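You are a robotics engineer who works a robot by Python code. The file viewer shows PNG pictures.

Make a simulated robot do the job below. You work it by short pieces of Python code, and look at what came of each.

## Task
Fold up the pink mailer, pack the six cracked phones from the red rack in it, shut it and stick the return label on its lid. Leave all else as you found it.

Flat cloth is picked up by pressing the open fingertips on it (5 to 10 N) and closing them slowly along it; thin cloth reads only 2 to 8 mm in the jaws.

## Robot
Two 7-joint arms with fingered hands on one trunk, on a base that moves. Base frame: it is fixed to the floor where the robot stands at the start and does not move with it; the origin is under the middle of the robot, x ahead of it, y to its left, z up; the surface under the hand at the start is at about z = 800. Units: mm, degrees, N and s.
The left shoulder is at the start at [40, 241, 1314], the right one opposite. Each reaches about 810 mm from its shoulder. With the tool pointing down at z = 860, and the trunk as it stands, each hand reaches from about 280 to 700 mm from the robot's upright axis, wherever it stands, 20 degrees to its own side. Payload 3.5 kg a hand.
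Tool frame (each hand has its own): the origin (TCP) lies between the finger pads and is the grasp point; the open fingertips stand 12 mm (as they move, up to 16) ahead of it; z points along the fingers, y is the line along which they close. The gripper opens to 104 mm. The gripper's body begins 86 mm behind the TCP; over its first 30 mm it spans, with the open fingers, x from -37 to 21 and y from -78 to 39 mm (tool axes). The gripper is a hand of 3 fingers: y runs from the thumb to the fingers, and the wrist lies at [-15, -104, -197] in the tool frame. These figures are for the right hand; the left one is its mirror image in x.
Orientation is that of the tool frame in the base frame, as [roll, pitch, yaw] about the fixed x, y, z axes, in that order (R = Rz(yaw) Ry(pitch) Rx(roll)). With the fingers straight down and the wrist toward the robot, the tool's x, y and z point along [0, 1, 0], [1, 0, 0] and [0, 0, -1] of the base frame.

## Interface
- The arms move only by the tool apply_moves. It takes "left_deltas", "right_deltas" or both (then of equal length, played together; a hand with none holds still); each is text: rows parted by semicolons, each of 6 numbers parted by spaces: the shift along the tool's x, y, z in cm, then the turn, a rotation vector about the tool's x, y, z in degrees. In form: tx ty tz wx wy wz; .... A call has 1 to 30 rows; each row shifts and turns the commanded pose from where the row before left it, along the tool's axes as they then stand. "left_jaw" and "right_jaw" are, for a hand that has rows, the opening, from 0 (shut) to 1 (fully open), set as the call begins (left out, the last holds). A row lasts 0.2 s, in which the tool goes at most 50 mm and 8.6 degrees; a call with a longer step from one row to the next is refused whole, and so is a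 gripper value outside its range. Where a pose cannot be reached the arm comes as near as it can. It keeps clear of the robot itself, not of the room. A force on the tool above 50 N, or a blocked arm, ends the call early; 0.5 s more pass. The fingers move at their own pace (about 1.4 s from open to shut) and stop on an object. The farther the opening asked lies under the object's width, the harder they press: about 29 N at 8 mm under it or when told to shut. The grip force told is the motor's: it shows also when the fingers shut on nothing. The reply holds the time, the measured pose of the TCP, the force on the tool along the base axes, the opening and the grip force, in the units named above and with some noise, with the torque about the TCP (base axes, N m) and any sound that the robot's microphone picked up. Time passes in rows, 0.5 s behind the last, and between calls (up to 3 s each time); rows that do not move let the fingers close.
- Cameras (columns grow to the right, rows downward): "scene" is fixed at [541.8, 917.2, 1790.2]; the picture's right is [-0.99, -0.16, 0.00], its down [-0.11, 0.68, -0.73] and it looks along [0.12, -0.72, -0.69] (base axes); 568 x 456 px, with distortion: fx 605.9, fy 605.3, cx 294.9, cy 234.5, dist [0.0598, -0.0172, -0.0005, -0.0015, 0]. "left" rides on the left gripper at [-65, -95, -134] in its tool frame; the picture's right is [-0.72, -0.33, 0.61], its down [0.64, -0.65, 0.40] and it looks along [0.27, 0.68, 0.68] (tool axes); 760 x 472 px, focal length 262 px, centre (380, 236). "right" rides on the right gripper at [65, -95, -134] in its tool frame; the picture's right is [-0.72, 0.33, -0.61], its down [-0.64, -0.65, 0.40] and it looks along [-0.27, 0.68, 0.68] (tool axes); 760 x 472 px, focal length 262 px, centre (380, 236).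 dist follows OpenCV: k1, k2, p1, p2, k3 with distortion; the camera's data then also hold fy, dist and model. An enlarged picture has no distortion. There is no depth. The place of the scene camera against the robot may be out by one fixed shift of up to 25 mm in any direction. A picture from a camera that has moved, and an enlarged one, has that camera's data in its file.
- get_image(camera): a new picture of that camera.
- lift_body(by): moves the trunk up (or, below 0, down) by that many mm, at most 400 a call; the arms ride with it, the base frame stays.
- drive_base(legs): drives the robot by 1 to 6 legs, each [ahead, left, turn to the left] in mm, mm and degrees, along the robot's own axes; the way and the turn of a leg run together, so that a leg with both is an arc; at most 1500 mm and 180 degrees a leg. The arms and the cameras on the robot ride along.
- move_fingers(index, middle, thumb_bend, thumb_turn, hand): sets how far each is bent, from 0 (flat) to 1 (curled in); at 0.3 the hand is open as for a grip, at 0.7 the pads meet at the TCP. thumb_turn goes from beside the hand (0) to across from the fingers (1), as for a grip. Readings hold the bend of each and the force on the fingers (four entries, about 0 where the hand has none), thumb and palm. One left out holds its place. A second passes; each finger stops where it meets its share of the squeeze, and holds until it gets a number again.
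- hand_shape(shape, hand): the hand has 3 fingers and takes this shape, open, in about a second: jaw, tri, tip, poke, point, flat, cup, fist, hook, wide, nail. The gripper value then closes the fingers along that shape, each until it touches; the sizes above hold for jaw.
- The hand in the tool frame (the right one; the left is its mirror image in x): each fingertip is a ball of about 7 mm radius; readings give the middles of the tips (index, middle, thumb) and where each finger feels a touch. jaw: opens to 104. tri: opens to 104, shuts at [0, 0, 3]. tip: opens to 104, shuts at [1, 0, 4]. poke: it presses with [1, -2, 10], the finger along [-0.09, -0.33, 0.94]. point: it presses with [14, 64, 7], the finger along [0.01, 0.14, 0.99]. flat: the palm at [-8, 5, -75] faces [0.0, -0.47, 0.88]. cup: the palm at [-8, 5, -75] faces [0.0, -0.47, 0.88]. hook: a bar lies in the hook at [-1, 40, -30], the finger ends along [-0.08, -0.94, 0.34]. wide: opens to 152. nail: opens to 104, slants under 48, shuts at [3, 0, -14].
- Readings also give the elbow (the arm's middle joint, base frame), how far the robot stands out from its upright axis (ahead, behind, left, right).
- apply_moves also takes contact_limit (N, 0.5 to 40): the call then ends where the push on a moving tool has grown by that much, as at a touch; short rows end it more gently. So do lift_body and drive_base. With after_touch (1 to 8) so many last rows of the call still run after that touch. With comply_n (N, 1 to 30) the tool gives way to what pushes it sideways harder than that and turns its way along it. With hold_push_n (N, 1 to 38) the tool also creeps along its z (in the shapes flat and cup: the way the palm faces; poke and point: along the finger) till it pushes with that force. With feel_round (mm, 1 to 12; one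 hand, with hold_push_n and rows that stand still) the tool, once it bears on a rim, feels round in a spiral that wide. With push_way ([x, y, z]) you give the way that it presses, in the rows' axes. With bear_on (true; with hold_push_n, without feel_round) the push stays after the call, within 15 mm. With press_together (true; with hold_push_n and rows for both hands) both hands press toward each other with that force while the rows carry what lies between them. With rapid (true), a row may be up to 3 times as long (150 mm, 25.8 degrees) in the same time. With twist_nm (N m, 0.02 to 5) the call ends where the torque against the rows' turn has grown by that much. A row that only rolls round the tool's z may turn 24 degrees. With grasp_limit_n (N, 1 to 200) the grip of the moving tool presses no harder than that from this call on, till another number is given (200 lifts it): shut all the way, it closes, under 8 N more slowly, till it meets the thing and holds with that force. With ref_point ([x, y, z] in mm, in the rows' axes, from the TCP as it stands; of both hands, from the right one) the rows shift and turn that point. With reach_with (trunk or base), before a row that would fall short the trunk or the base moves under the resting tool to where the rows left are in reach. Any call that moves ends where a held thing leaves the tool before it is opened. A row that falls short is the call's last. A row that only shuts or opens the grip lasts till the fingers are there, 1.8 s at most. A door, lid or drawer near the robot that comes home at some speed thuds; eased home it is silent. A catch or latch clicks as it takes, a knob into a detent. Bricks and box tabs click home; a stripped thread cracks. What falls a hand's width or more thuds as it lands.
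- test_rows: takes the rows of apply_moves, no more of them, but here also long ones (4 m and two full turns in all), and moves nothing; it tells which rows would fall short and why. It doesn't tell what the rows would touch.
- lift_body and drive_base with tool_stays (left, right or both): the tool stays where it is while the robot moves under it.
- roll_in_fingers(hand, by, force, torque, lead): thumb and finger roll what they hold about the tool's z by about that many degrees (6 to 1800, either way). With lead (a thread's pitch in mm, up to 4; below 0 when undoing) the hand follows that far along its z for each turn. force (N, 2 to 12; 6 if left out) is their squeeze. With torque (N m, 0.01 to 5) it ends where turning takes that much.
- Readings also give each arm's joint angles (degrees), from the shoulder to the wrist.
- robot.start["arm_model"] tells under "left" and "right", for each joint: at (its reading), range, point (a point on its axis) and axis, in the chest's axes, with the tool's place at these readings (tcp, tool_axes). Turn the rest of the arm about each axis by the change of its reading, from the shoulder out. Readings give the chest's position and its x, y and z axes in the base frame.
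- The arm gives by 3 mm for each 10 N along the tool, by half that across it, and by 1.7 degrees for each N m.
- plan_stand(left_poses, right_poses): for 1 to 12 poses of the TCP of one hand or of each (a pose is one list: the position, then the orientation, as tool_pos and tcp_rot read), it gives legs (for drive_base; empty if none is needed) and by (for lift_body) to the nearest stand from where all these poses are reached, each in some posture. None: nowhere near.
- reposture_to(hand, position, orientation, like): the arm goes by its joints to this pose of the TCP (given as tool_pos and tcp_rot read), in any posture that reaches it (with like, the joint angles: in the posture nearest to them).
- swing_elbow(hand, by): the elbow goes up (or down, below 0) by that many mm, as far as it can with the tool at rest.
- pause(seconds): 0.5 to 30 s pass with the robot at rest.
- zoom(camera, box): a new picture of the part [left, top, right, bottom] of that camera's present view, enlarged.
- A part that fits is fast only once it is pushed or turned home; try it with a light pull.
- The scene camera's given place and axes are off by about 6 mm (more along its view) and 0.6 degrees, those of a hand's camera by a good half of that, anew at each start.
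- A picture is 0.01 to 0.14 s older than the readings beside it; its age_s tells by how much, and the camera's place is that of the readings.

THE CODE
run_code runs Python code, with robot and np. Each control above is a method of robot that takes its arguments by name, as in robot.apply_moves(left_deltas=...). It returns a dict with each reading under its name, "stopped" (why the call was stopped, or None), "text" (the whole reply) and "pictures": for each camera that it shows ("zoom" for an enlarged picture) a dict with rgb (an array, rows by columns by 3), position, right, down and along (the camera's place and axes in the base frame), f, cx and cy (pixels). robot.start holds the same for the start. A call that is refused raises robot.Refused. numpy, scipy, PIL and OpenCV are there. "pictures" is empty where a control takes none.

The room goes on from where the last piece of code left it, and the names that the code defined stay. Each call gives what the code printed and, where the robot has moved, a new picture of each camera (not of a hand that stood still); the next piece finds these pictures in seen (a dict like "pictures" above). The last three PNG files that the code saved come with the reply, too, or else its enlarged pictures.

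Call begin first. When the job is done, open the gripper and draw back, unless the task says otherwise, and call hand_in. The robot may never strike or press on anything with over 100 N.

Request:
begin()

```text
The code runs in /workdir/runs/start0.
clock: 0.0
left_tool_pos: [395.8, 107.1, 1048.8]
left_tcp_rot: [180.0, 0.0, 90.0]
left_force: [-0.4, -0.7, -0.7]
left_torque: [0.01, -0.04, -0.01]
left_gripper_width: 103.7
left_gripper_force: 0.0
left_shape: jaw
left_bend: [0.3, 0.3, 0.3, 0.97]
left_finger forces: [0.0, 0.0, 0.0, 0.0, 0.0, 0.0]
left_fingertips: [[-5.5, 57.5, 2.4], [10.8, 59.0, 5.1], [0.4, -58.7, 1.7]]
left_joint angles: [19.0, -0.3, -28.0, 132.8, -10.9, -113.6, 21.9]
left_elbow: [146.0, 224.6, 1028.8]
right_tool_pos: [426.8, -196.5, 1010.9]
right_tcp_rot: [180.0, 0.0, 90.0]
right_force: [0.7, 0.4, 0.4]
right_torque: [-0.01, -0.01, 0.02]
right_gripper_width: 103.5
right_gripper_force: 0.1
right_shape: jaw
right_bend: [0.3, 0.3, 0.3, 0.97]
right_finger forces: [0.0, 0.0, 0.0, 0.0, 0.1, 0.0]
right_fingertips: [[6.4, 57.5, 3.2], [-10.6, 58.5, 4.5], [-0.1, -59.1, 2.6]]
right_joint angles: [13.1, 5.9, -9.8, 129.1, 0.8, -101.4, 11.5]
right_elbow: [120.4, -265.5, 1021.6]
trunk travel left (down, up): [-409.0, 345.0]
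robot x, y, heading: [1.6, 0.3, 0.2]
stands out: [502.0, 240.0, 301.0, 320.0]
chest position: [21.6, -0.1, 1314.5]
chest axes: [[0.9984, 0.0, -0.0569], [0.0, 1.0, 0.0], [0.0569, 0.0, 0.9984]]
at 0 s; pictures: scene, right, left
```

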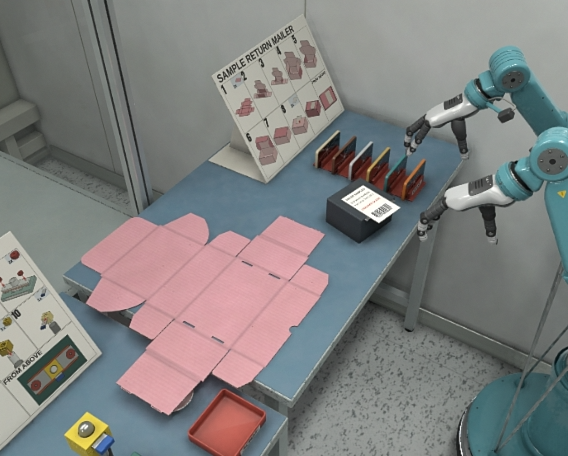

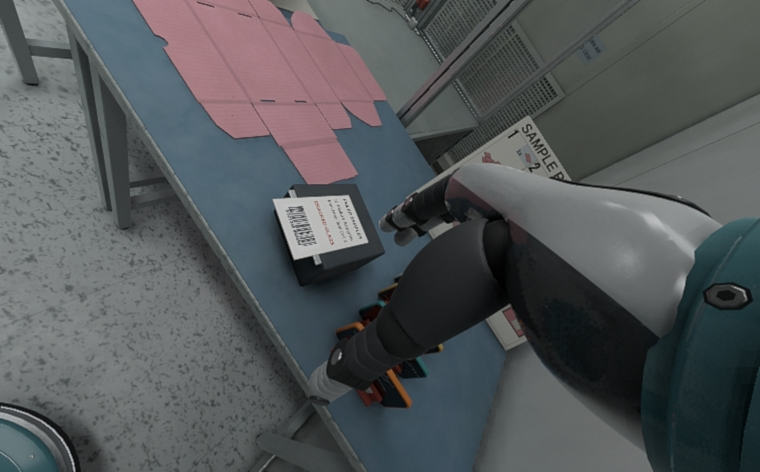

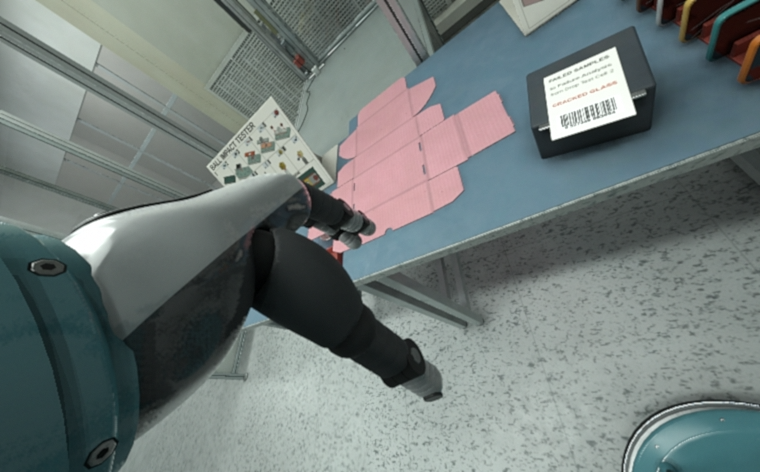

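```python
from PIL import Image
import cv2, json
print(robot.start.keys())
def sv(p,name,scale=1):
    a=p['rgb'] if isinstance(p,dict) else p
    im=Image.fromarray(np.asarray(a).astype(np.uint8))
    if scale!=1: im=im.resize((int(im.width*scale),int(im.height*scale)),Image.LANCZOS)
    im.save(name)
r=robot.zoom(camera='scene',box=[205,10,355,185]); p=r['pictures']['zoom']; sv(p,'z1.png'); print(p['rgb'].shape, {k:v for k,v in p.items() if k!='rgb'})
r=robot.zoom(camera='scene',box=[60,190,340,430]); sv(r['pictures']['zoom'],'z2.png')
r=robot.zoom(camera='scene',box=[300,115,440,250]); sv(r['pictures']['zoom'],'z3.png')
print(robot.start['arm_model'])
```

```text
dict_keys(['stopped', 'text', 'clock', 'left_tool_pos', 'left_tcp_rot', 'left_force', 'left_torque', 'left_gripper_width', 'left_gripper_force', 'left_shape', 'left_bend', 'left_finger forces', 'left_fingertips', 'left_joint angles', 'left_elbow', 'right_tool_pos', 'right_tcp_rot', 'right_force', 'right_torque', 'right_gripper_width', 'right_gripper_force', 'right_shape', 'right_bend', 'right_finger forces', 'right_fingertips', 'right_joint angles', 'right_elbow', 'trunk travel left (down, up)', 'robot x, y, heading', 'stands out', 'chest position', 'chest axes', 'pictures', 'arm_model'])
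(453, 568, 3) {'position': array([ 541.8,  917.2, 1790.2]), 'right': array([-0.9864, -0.1644,  0.    ]), 'down': array([-0.1127,  0.6763, -0.7279]), 'along': array([ 0.1197, -0.718 , -0.6857]), 'f': 1582.7, 'cx': 322.5, 'cy': 582.0, 'age_s': 0.089}
{'left': {'at': [19.03, -0.27, -27.99, 132.78, -10.93, -113.58, 21.85], 'range': [[-66.0, 170.0], [-23.0, 147.0], [-147.0, 147.0], [2.0, 144.0], [-164.0, 164.0], [-115.0, 115.0], [-172.0, 172.0]], 'point': [[20.0, 173.5, 0.0], [20.0, 240.5, 0.0], [49.5, 240.1, -85.5], [142.3, 225.6, -276.8], [200.3, 186.0, -214.9], [274.2, 121.4, -53.0], [309.8, 121.4, -95.0]], 'axis': [[0.0, -1.0, 0.0], [0.9454, 0.0, 0.326], [-0.326, 0.0047, 0.9453], [-0.445, -0.8831, -0.149], [-0.3907, 0.3412, -0.8549], [-0.284, -0.9281, -0.2406], [-0.6462, -0.0001, 0.7631]], 'slides': [False, False, False, False, False, False, False], 'tcp': [389.7, 106.3, -244.0], 'tool_axes': [[-0.0001, 1.0, 0.0], [0.9984, 0.0001, 0.0568], [0.0568, 0.0, -0.9984]]}, 'right': {'at': [13.15, 5.9, -9.81, 129.09, 0.75, -101.39, 11.54], 'range': [[-66.0, 170.0], [-23.0, 147.0], [-147.0, 147.0], [2.0, 144.0], [-164.0, 164.0], [-115.0, 115.0], [-172.0, 172.0]], 'point': [[20.0, -173.5, 0.0], [20.0, -240.5, 0.0], [40.5, -249.8, -87.6], [115.9, -266.7, -286.2], [192.3, -248.4, -235.3], [306.9, -211.2, -89.3], [342.5, -211.2, -131.2]], 'axis': [[0.0, -1.0, 0.0], [-0.9738, 0.0, -0.2274], [0.2262, -0.1029, -0.9686], [0.1428, -0.9802, 0.1374], [0.6052, 0.1963, 0.7714], [0.1531, -0.9797, 0.1293], [0.6463, 0.0003, -0.7631]], 'slides': [False, False, False, False, False, False, False], 'tcp': [422.4, -196.1, -280.3], 'tool_axes': [[-0.0004, 1.0, 0.0001], [0.9984, 0.0004, 0.0569], [0.0569, 0.0001, -0.9984]]}}
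at 0 s; pictures: z1.png, z2.png, z3.png
```

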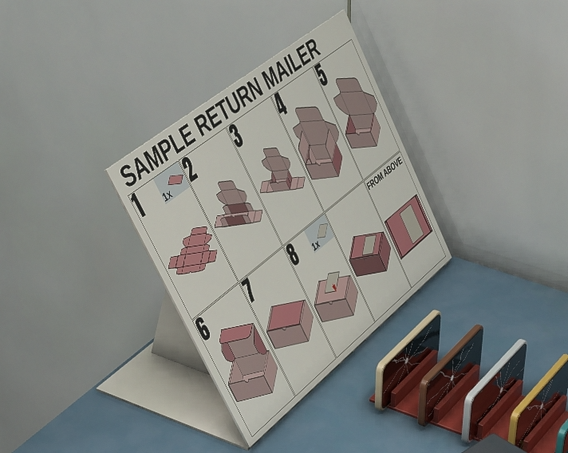

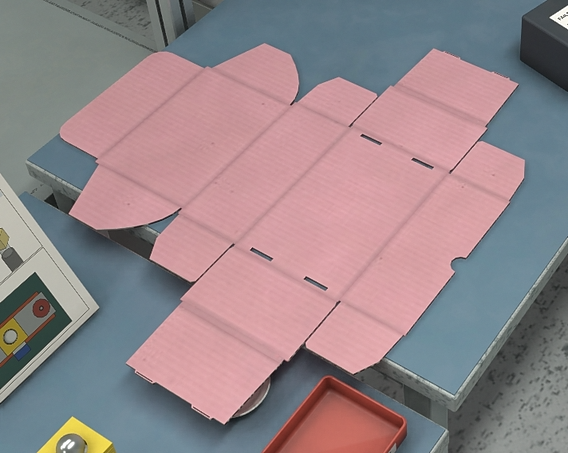

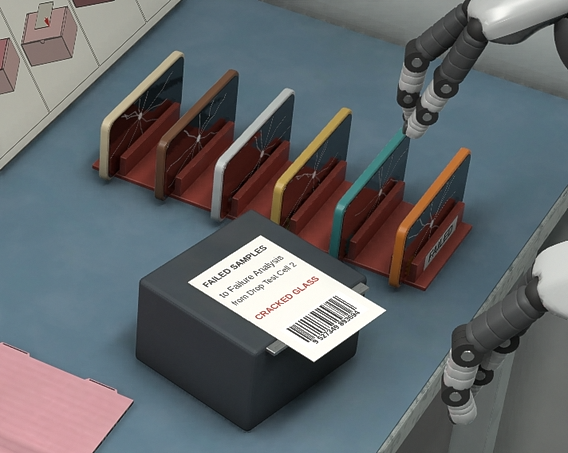

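```python
def zoom(cam,box,name,scale=1):
    r=robot.zoom(camera=cam,box=list(box)); p=r['pictures']['zoom']; sv(p,name,scale); return p
p1=zoom('scene',[222,50,292,125],'z1.png',2)
p2=zoom('scene',[270,30,340,100],'z2.png',2)
p3=zoom('scene',[245,80,340,175],'z3.png',2)
```

```text
at 0 s; pictures: z1.png, z2.png, z3.png
```

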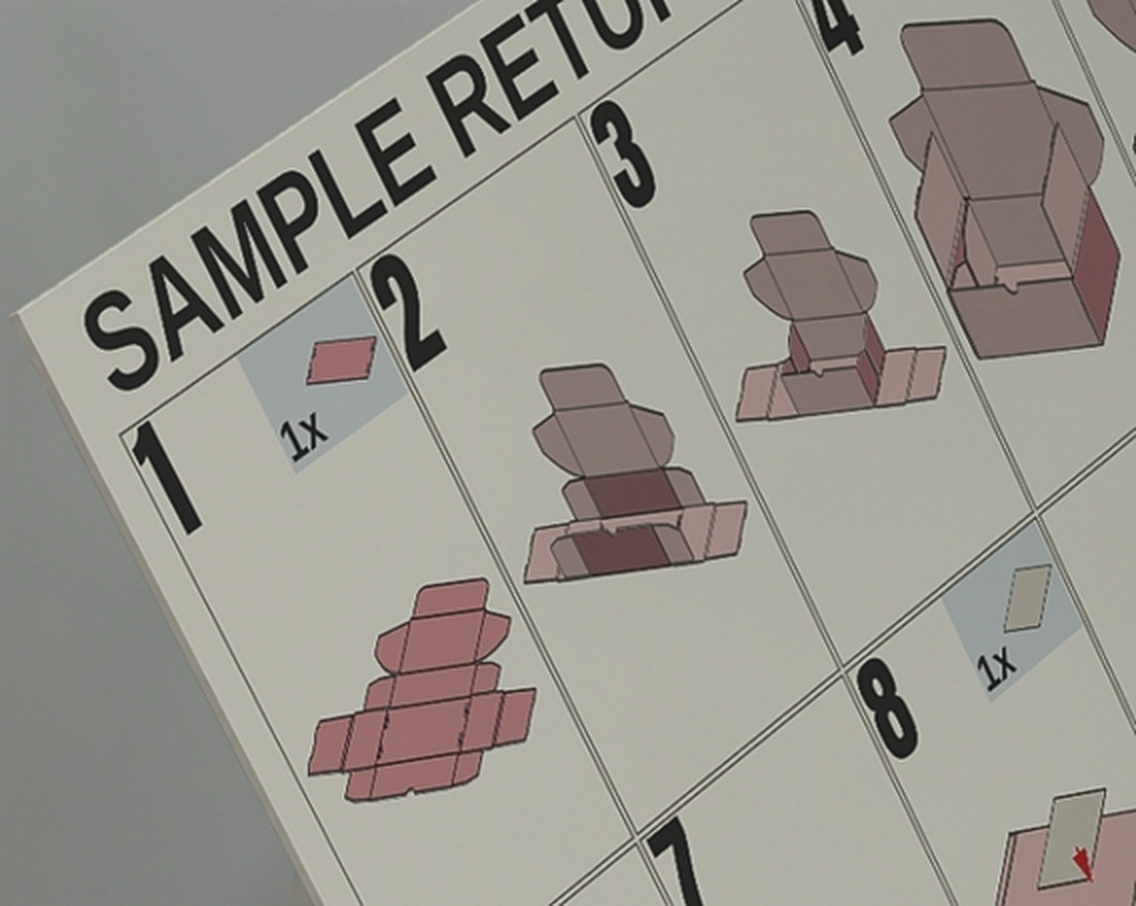

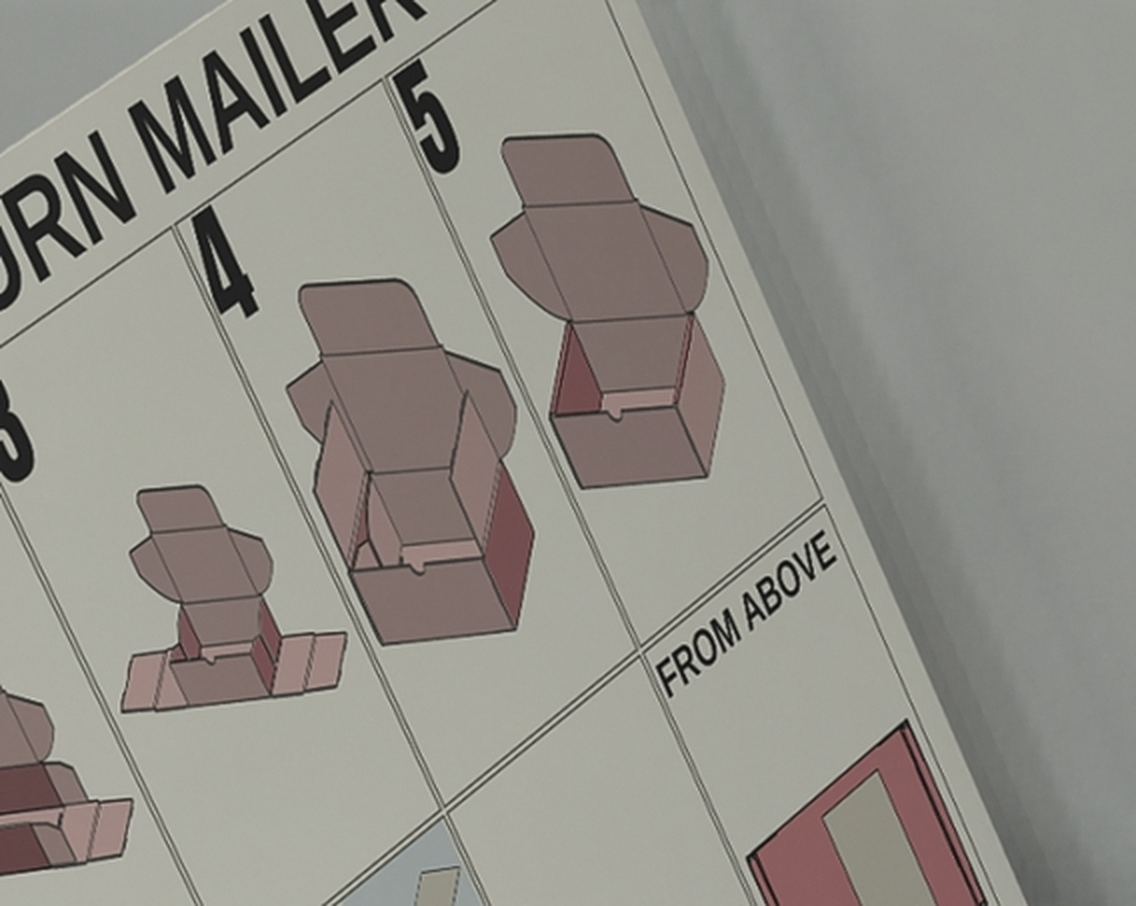

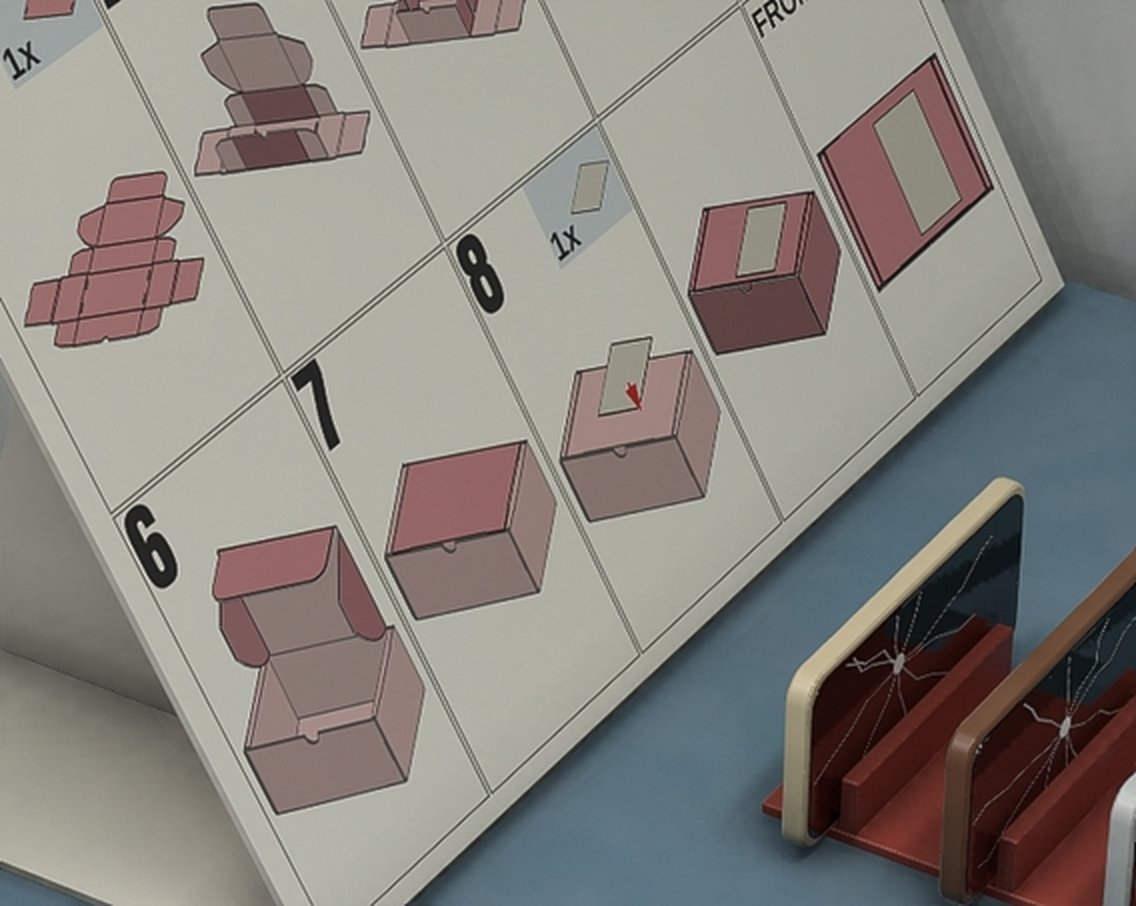

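```python
from scipy.spatial.transform import Rotation as Rot
np.set_printoptions(precision=1,suppress=True,linewidth=160)
def proj(p,X):
    X=np.asarray(X,float); d=X-np.asarray(p['position'])
    x=d@np.asarray(p['right']); y=d@np.asarray(p['down']); z=d@np.asarray(p['along'])
    z=np.where(z<1e-3,1e-3,z)
    x=x/z;y=y/z
    if 'dist' in p and p['dist'] is not None:
        k1,k2,p1_,p2_,k3=p['dist']; r2=x*x+y*y; s=1+k1*r2+k2*r2*r2+k3*r2**3
        x,y=x*s+2*p1_*x*y+p2_*(r2+2*x*x), y*s+p1_*(r2+2*y*y)+2*p2_*x*y
    return np.stack([x*p['f']+p['cx'], y*p.get('fy',p['f'])+p['cy']],-1)
def ray(p,u,v):
    x=(u-p['cx'])/p['f']; y=(v-p['cy'])/p.get('fy',p['f'])
    if 'dist' in p and p['dist'] is not None:
        q=cv2.undistortPoints(np.array([[[x,y]]],float),np.eye(3),np.array(p['dist'],float))[0,0]; x,y=q
    d=x*np.asarray(p['right'])+y*np.asarray(p['down'])+np.asarray(p['along'])
    return np.asarray(p['position'],float), d/np.linalg.norm(d)
def onz(p,u,v,z):
    o,d=ray(p,u,v); return o+d*(z-o[2])/d[2]
def tri(*obs):
    A=np.zeros((3,3));b=np.zeros(3); rs=[]
    for p,u,v in obs:
        o,d=ray(p,u,v); M=np.eye(3)-np.outer(d,d); A+=M;b+=M@o; rs.append((o,M))
    X=np.linalg.solve(A,b); return X,[round(float(np.linalg.norm(M@(X-o))),1) for o,M in rs]
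def ortho(ps,xr,yr,z,s=1.5,grid=50):
    # image: up=+x, left=+y
    if isinstance(ps,dict): ps=[ps]
    H=int((xr[1]-xr[0])*s);W=int((yr[1]-yr[0])*s)
    xs=xr[1]-np.arange(H)/s; ys=yr[1]-np.arange(W)/s
    X=np.stack(np.broadcast_arrays(xs[:,None],ys[None,:],z),-1)
    out=np.zeros((H,W,3),np.uint8)
    for p in ps:
        uv=proj(p,X).astype(np.float32); h,w=p['rgb'].shape[:2]
        im=cv2.remap(np.asarray(p['rgb']).astype(np.uint8),uv[...,0],uv[...,1],cv2.INTER_CUBIC)
        m=(uv[...,0]>=1)&(uv[...,0]<w-2)&(uv[...,1]>=1)&(uv[...,1]<h-2)
        out[m]=im[m]
    if grid:
        o2=out.copy()
        for x in range(int(np.ceil(xr[0]/grid)*grid),int(xr[1]),grid):
            r_=int(round((xr[1]-x)*s)); cv2.line(o2,(0,r_),(W,r_),(255,255,0),1); cv2.putText(out,str(x),(2,r_-2),0,0.4,(255,255,0),1);cv2.putText(o2,str(x),(2,r_-2),0,0.4,(255,255,0),1)
        for y in range(int(np.ceil(yr[0]/grid)*grid),int(yr[1]),grid):
            c=int(round((yr[1]-y)*s)); cv2.line(o2,(c,0),(c,H),(255,255,0),1); cv2.putText(out,str(y),(c+2,12),0,0.4,(255,255,0),1);cv2.putText(o2,str(y),(c+2,12),0,0.4,(255,255,0),1)
        out=cv2.addWeighted(out,0.75,o2,0.25,0)
    return out
S0=robot.start['pictures']['scene']; print({k:v for k,v in S0.items() if k!='rgb'})
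tiles=[S0]
for u in range(50,340,70):
    for v in range(190,420,58):
        tiles.append(robot.zoom(camera='scene',box=[u,v,u+95,v+76])['pictures']['zoom'])
sv(ortho(tiles,(380,1080),(-80,680),800,1.5),'z1.png')
sv(ortho(S0,(200,1200),(-800,900),800,0.7,100),'z2.png')
sv(ortho(robot.start['pictures']['right'],(380,1080),(-80,680),800,1.5),'z3.png')
```

```text
{'position': array([ 541.8,  917.2, 1790.2]), 'right': array([-1. , -0.2,  0. ]), 'down': array([-0.1,  0.7, -0.7]), 'along': array([ 0.1, -0.7, -0.7]), 'f': 605.9, 'cx': 294.9, 'cy': 234.5, 'fy': 605.3, 'dist': array([ 0.1, -0. , -0. , -0. ,  0. ]), 'model': 'radial', 'age_s': 0.089}
at 0 s; pictures: z1.png, z2.png, z3.png
```

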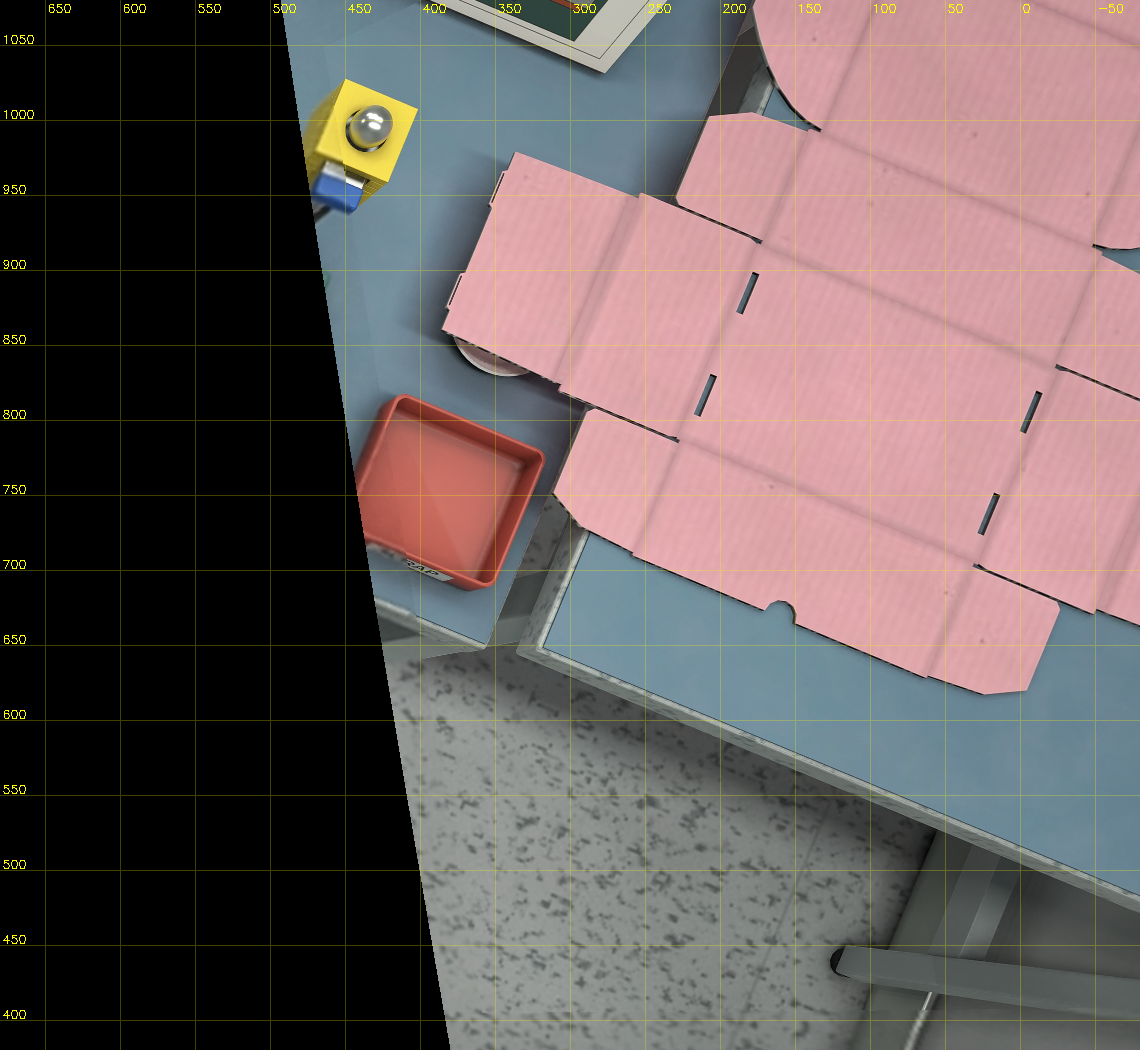

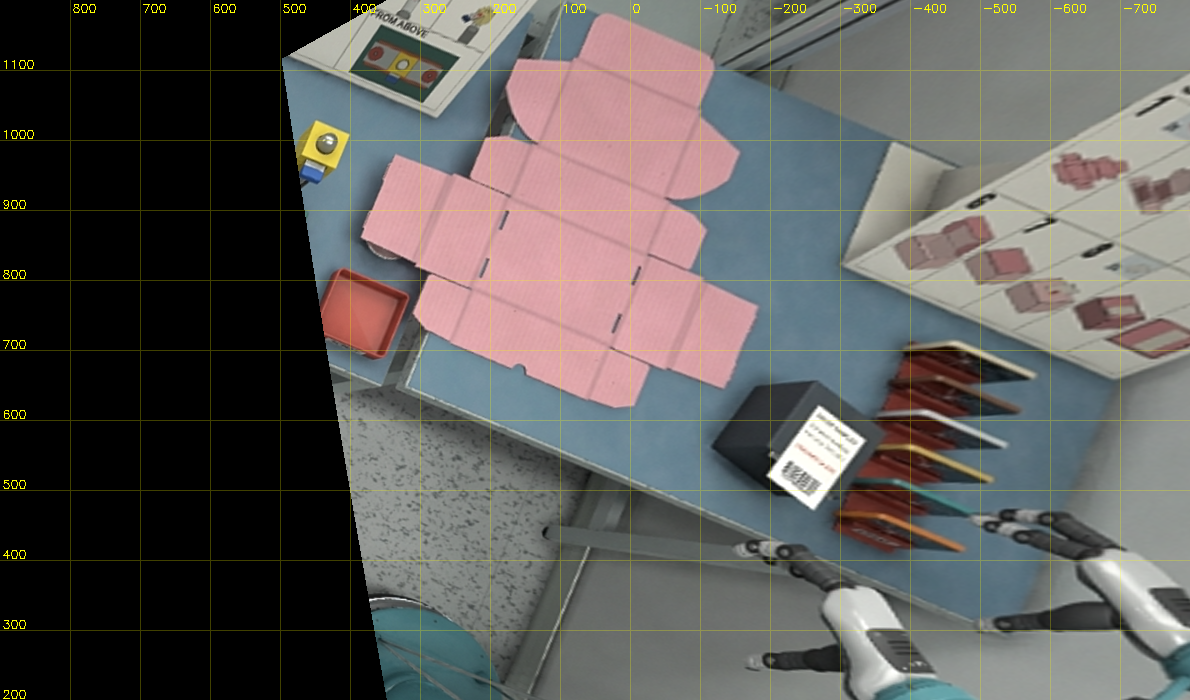

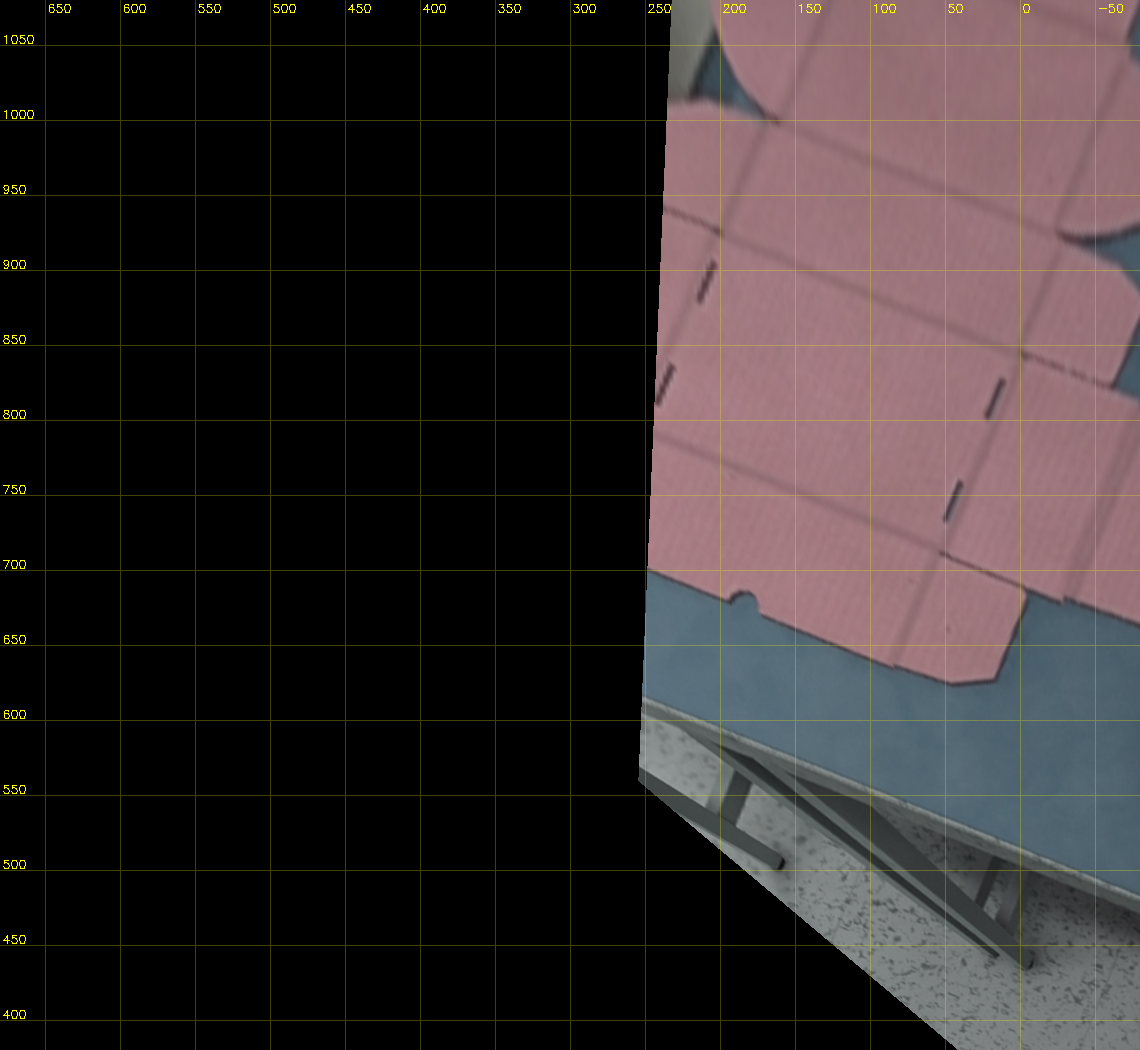

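```python
np.set_printoptions(precision=2,suppress=True,linewidth=160)
for u in range(60,200,70):
    for v in range(190,330,58):
        tiles.append(robot.zoom(camera='scene',box=[u,v,u+95,v+76])['pictures']['zoom'])
# points in scene ortho px -> xy
def o2xy(c,r): return np.array([1080-r/1.5, 680-c/1.5])
a=o2xy(678,441); b=o2xy(976,566); print('front crease',a,b,np.linalg.norm(a-b),np.degrees(np.arctan2((a-b)[0],(a-b)[1])))
a=o2xy(762,242); b=o2xy(1056,366); print('back crease',a,b,np.linalg.norm(a-b),np.degrees(np.arctan2((a-b)[0],(a-b)[1])))
a=o2xy(541,648); b=o2xy(1140,895); print('table edge',a,b,np.linalg.norm(a-b),np.degrees(np.arctan2((a-b)[0],(a-b)[1])))
# triangulate the slots, scene/right/left
R0=robot.start['pictures']['right']; L0=robot.start['pictures']['left']
pr=zoom('right',[150,0,400,200],'z1.png'); pl=zoom('left',[320,70,530,250],'z2.png')
pr2=zoom('right',[270,150,470,420],'z3.png')
```

```text
front crease [786. 228.] [702.67  29.33] 215.43650779032058 22.756250740223987
back crease [918.67 172.  ] [836. -24.] 212.71995152730216 22.868495024649665
table edge [648.   319.33] [483.33 -80.  ] 431.9516433840971 22.40899457580156
at 0 s; pictures: z1.png, z2.png, z3.png
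```

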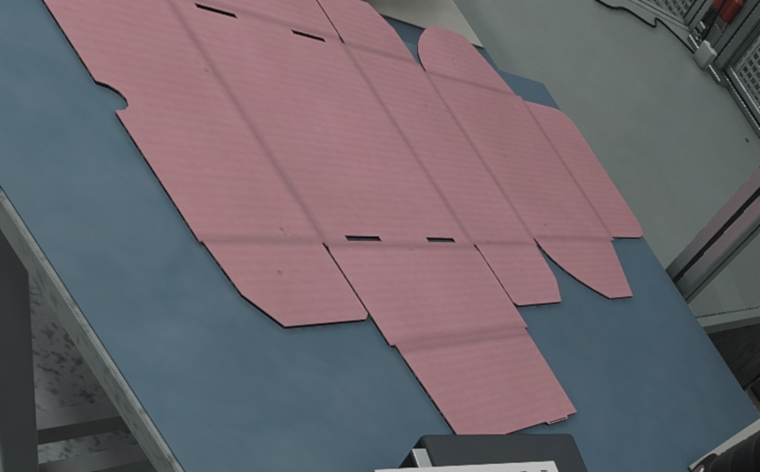

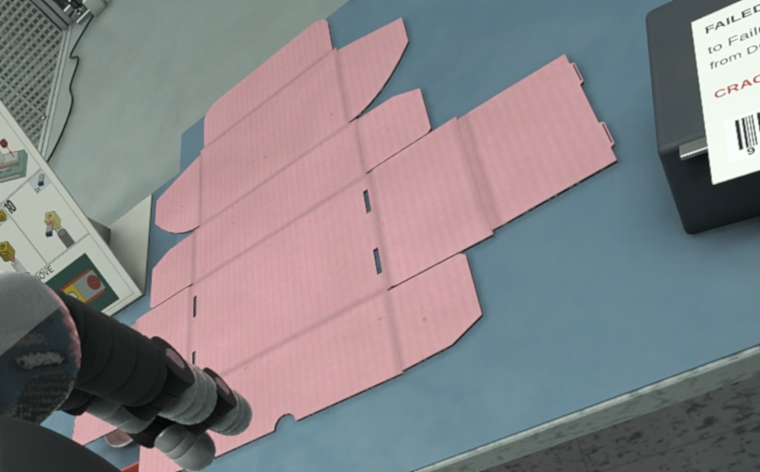

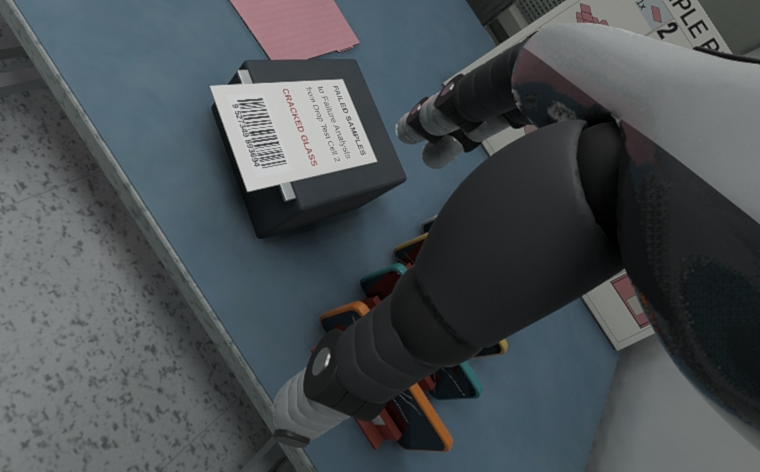

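```python
for (ur,vr),(ul,vl),(c,r_) in [((363,238),(378,261),(989,514)),((440,239),(367,201),(1031,412)),((215,10),(193,360),(706,395)),((308,35),(195,306),(748,293)),((285,327),(482,316),(1027,690)),((576,412),(566,55),(0,0))]:
    X,e=tri((pr,ur,vr),(pl,ul,vl)); print(X,e,o2xy(c,r_), onz(pr,ur,vr,802),onz(pl,ul,vl,802))
zoom('scene',[230,270,568,456],'z1.png',2)
zoom('scene',[50,260,300,456],'z2.png',2)
```

```text
[723.21  34.17 820.84] [1.6, 1.6] [737.33  20.67] [743.37  43.13 802.  ] [747.76  33.65 802.  ]
[787.92   8.31 821.26] [1.9, 1.9] [805.33  -7.33] [811.57  15.95 802.  ] [817.28   6.24 802.  ]
[790.14 211.16 826.  ] [2.3, 2.3] [816.67 209.33] [820.39 234.89 802.  ] [827.19 223.31 802.  ]
[857.48 187.64 822.83] [1.2, 1.2] [884.67 181.33] [889.09 207.26 802.  ] [892.02 196.36 802.  ]
[614.13   9.11 817.83] [1.4, 1.4] [620.    -4.67] [625.84  15.42 802.  ] [629.69   7.59 802.  ]
[ 749.38 -159.67  819.96] [2.2, 2.2] [1080.  680.] [ 768.66 -161.06  802.  ] [ 775.31 -170.78  802.  ]
at 0 s; pictures: z1.png, z2.png
```

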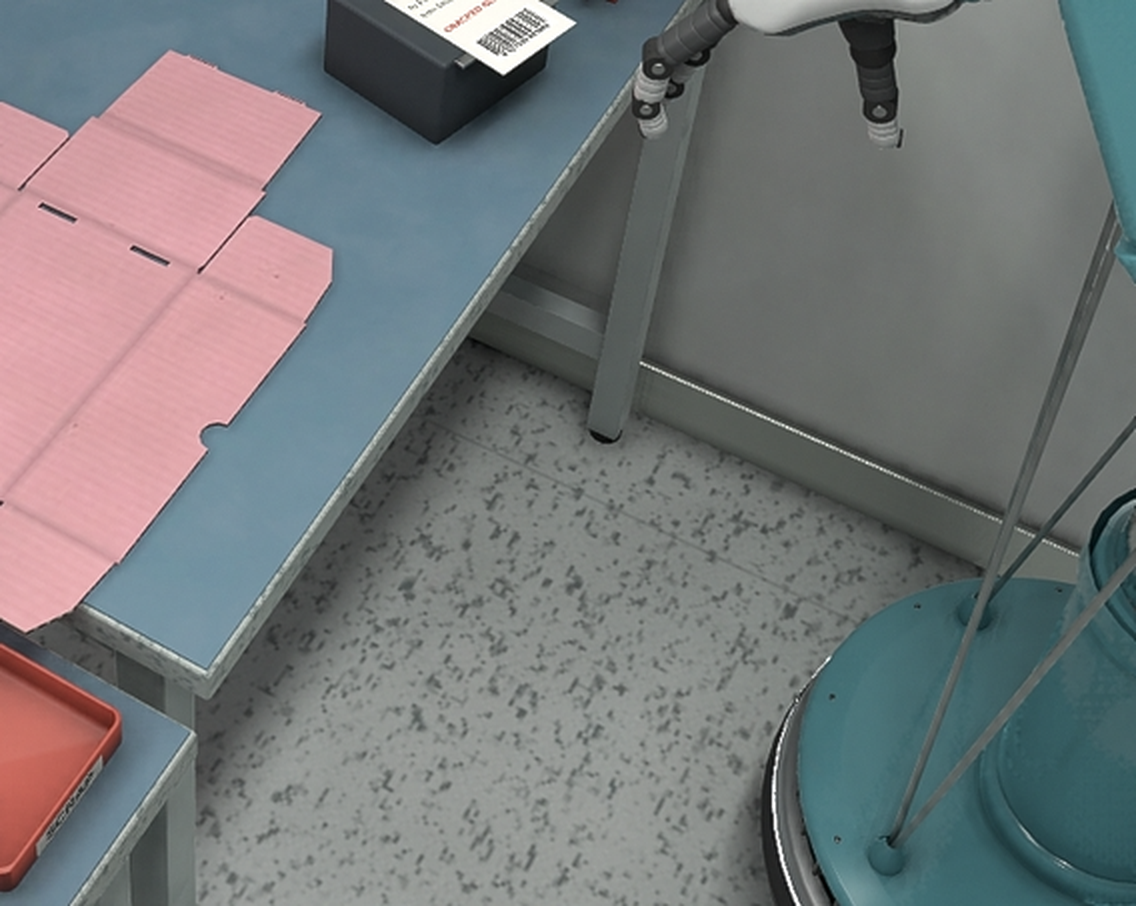

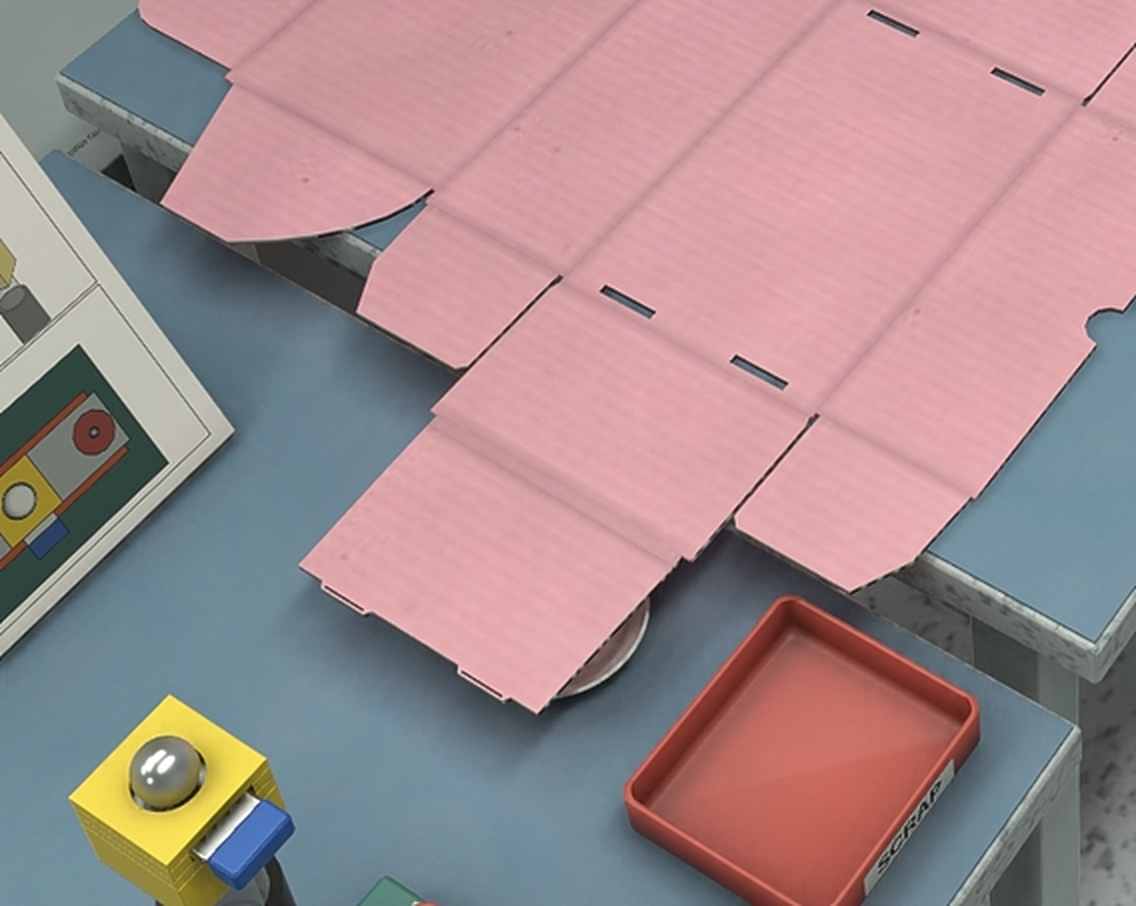

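```python
TH=np.radians(-22.6)
RT=np.array([[np.cos(TH),-np.sin(TH),0],[np.sin(TH),np.cos(TH),0],[0,0,1]])  # T->base
def T2B(p): return np.asarray(p,float)@RT.T
def B2T(p): return np.asarray(p,float)@RT
def camT(p,shift=None):
    q=dict(p)
    for k in ('position','right','down','along'): q[k]=B2T(p[k])
    if shift is not None: q['position']=q['position']+shift
    return q
RD=np.array([[0,1,0],[1,0,0],[0,0,-1]],float).T
def Rx(a): return Rot.from_euler('x',a,degrees=True).as_matrix()
def Ry(a): return Rot.from_euler('y',a,degrees=True).as_matrix()
def Rz(a): return Rot.from_euler('z',a,degrees=True).as_matrix()
ST={'last':robot.start,'cmd':{}}
def meas(h,r=None):
    r=r or ST['last']
    return B2T(r[h+'_tool_pos']), RT.T@Rot.from_euler('xyz',r[h+'_tcp_rot'],degrees=True).as_matrix()
def sync(h=None):
    for k in ([h] if h else ['left','right']): ST['cmd'][k]=meas(k)
sync()
def upd(r,resync=True):
    ST['last']=r
    if resync: sync()
    return r
def tips(h,r=None):
    r=r or ST['last']; p,R=meas(h,r); return p+np.array(r[h+'_fingertips'])@R.T
def force(h,r=None): return B2T((r or ST['last'])[h+'_force'])
def extra(r):
    keys=tuple(k+':' for k in robot.start.keys())
    return [l for l in r['text'].split('\n') if not l.startswith(keys) and l.strip()]
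def show(hs=('left','right'),r=None):
    r=r or ST['last']
    if isinstance(hs,str): hs=[hs]
    for h in hs:
        p,R=meas(h,r)
        print(h[0].upper(),'p',p.round(1),'z',R[:,2].round(2),'y',R[:,1].round(2),'F',force(h,r).round(1),'w',r[h+'_gripper_width'],'gf',r[h+'_gripper_force'],'ff',r[h+'_finger forces'])
    e=extra(r)
    if r['stopped'] or e: print('  stop:',r['stopped'],e)
def base_T():
    x,y,a=ST['last']['robot x, y, heading']; p=B2T([x,y,0]); return np.array([p[0],p[1],a-np.degrees(TH)])
def drive_to(X,Y,A=0,**kw):
    b=base_T(); d=Rz(-b[2])@np.array([X-b[0],Y-b[1],0]); legs=[]
    da=A-b[2]
    if abs(da)>0.7:
        legs.append([0,0,float(da)]); d=Rz(-A)@np.array([X-b[0],Y-b[1],0])
    legs.append([float(d[0]),float(d[1]),0])
    r=upd(robot.drive_base(legs=legs,**kw)); print('base',base_T(),r['stopped'],extra(r)); return r
def interp(a,b,n):
    (p0,R0_),(p1,R1_)=a,b; w=Rot.from_matrix(R0_.T@R1_).as_rotvec()
    return [(p0+(p1-p0)*t, R0_@Rot.from_rotvec(w*t).as_matrix()) for t in np.arange(1,n+1)/n]
def nsteps(a,b,v,w):
    return max(1,int(np.ceil(max(np.linalg.norm(b[0]-a[0])/v, np.degrees(Rot.from_matrix(a[1].T@b[1]).magnitude())/w)-1e-6)))
def rows_of(start,seq):
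    out=[];p0,R0_=start
    for p,R in seq:
        t=R0_.T@(p-p0)/10; w=np.degrees(Rot.from_matrix(R0_.T@R).as_rotvec())
        out.append(' '.join('%.4f'%x for x in list(t)+list(w))); p0,R0_=p,R
    return '; '.join(out)
def norm_wp(h,w,prev):
    if w is None: return prev
    if isinstance(w,tuple) and len(w)==2:
        return (prev[0] if w[0] is None else np.array(w[0],float), prev[1] if w[1] is None else np.array(w[1],float))
    return (np.array(w,float),prev[1])
def plan(L,R,v,w):
    wps={h:(x if isinstance(x,list) and not np.isscalar(x[0]) else [x]) for h,x in (('left',L),('right',R)) if x is not None}
    n=max(len(x) for x in wps.values()); seq={h:[] for h in wps}; cur={h:ST['cmd'][h] for h in wps}
    for i in range(n):
        nx={h:norm_wp(h,wps[h][i] if i<len(wps[h]) else None,cur[h]) for h in wps}
        k=max(nsteps(cur[h],nx[h],v,w) for h in wps)
        for h in wps: seq[h]+=interp(cur[h],nx[h],k)
        cur=nx
    return seq
def go(L=None,R=None,v=30,w=7,lj=None,rj=None,hold=0,quiet=False,**kw):
    seq=plan(L,R,v,w)
    for h in seq: seq[h]+= [seq[h][-1]]*hold
    N=len(next(iter(seq.values())))
    for i in range(0,N,30):
        a={}
        for h in seq: a[h+'_deltas']=rows_of(ST['cmd'][h],seq[h][i:i+30])
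        if lj is not None: a['left_jaw']=lj
        if rj is not None: a['right_jaw']=rj
        r=robot.apply_moves(**a,**kw); ST['last']=r
        special=any(k in kw for k in('hold_push_n','comply_n'))
        bad=False
        for h in seq:
            ST['cmd'][h]=seq[h][min(i+29,N-1)]
            m=meas(h); ep=np.linalg.norm(m[0]-ST['cmd'][h][0]); er=np.degrees(Rot.from_matrix(m[1].T@ST['cmd'][h][1]).magnitude())
            if r['stopped'] or special: sync(h)
            elif ep>10 or er>5: print('!! off',h,round(ep,1),round(er,1)); sync(h); bad=True
        if r['stopped'] or bad: break
    if not quiet or r['stopped']: show(list(seq))
    return r
def test(L=None,R=None):
    seq=plan(L,R,1e4,170); a={h+'_deltas':rows_of(ST['cmd'][h],seq[h]) for h in seq}
    r=robot.test_rows(**a); print(r['text'] if len(r['text'])<900 else extra(r)); return r
print(B2T([648,319,800]),B2T([812,108,800]),B2T([305,-555,800]))
r=drive_to(-20,200,0); show()
```

```text
[475.65 543.53 800.  ] [708.14 411.75 800.  ] [ 494.86 -395.17  800.  ]
base [-21.76 206.06   0.1 ] None []
L p [ 374.6  313.4 1047.8] z [-0.  0. -1.] y [ 1.    0.01 -0.  ] F [-0.8 -0.3  0. ] w 103.7 gf 0.1 ff [0.0, 0.1, 0.0, 0.0, 0.1, 0.0]
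R p [ 404.5   12.5 1011. ] z [-0.  0. -1.] y [1.   0.01 0.  ] F [ 1.1  0.5 -0.3] w 103.5 gf 0.0 ff [0.1, 0.0, 0.0, 0.0, 0.0, 0.0]
at 3 s; pictures: scene, right, left
```

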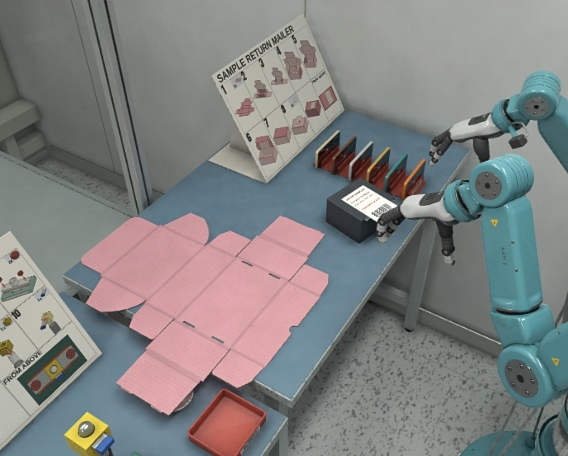

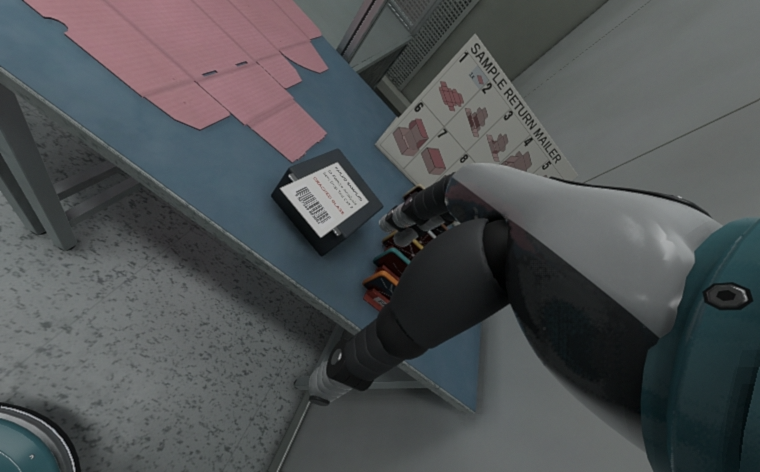

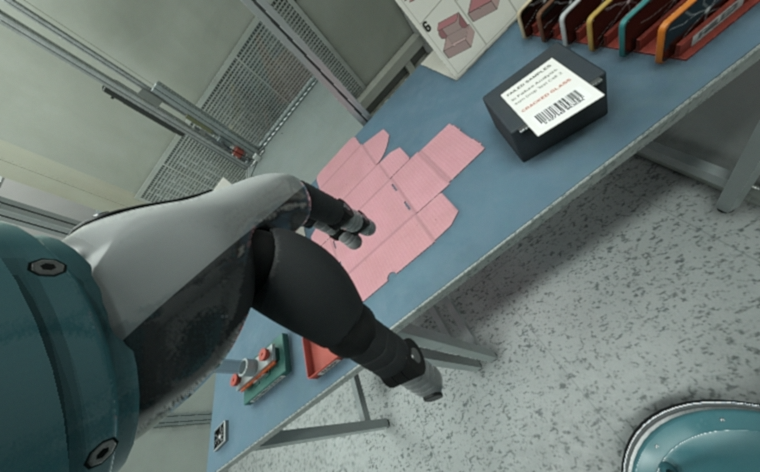

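```python
zoom('right',[370,30,590,180],'z1.png',1.5)
zoom('left',[190,300,420,460],'z2.png',1.5)
pA=zoom('left',[430,0,760,180],'z3.png',1.5)
print(seen.keys())
```

```text
dict_keys(['scene', 'right', 'left'])
at 3 s; pictures: z1.png, z2.png, z3.png
```

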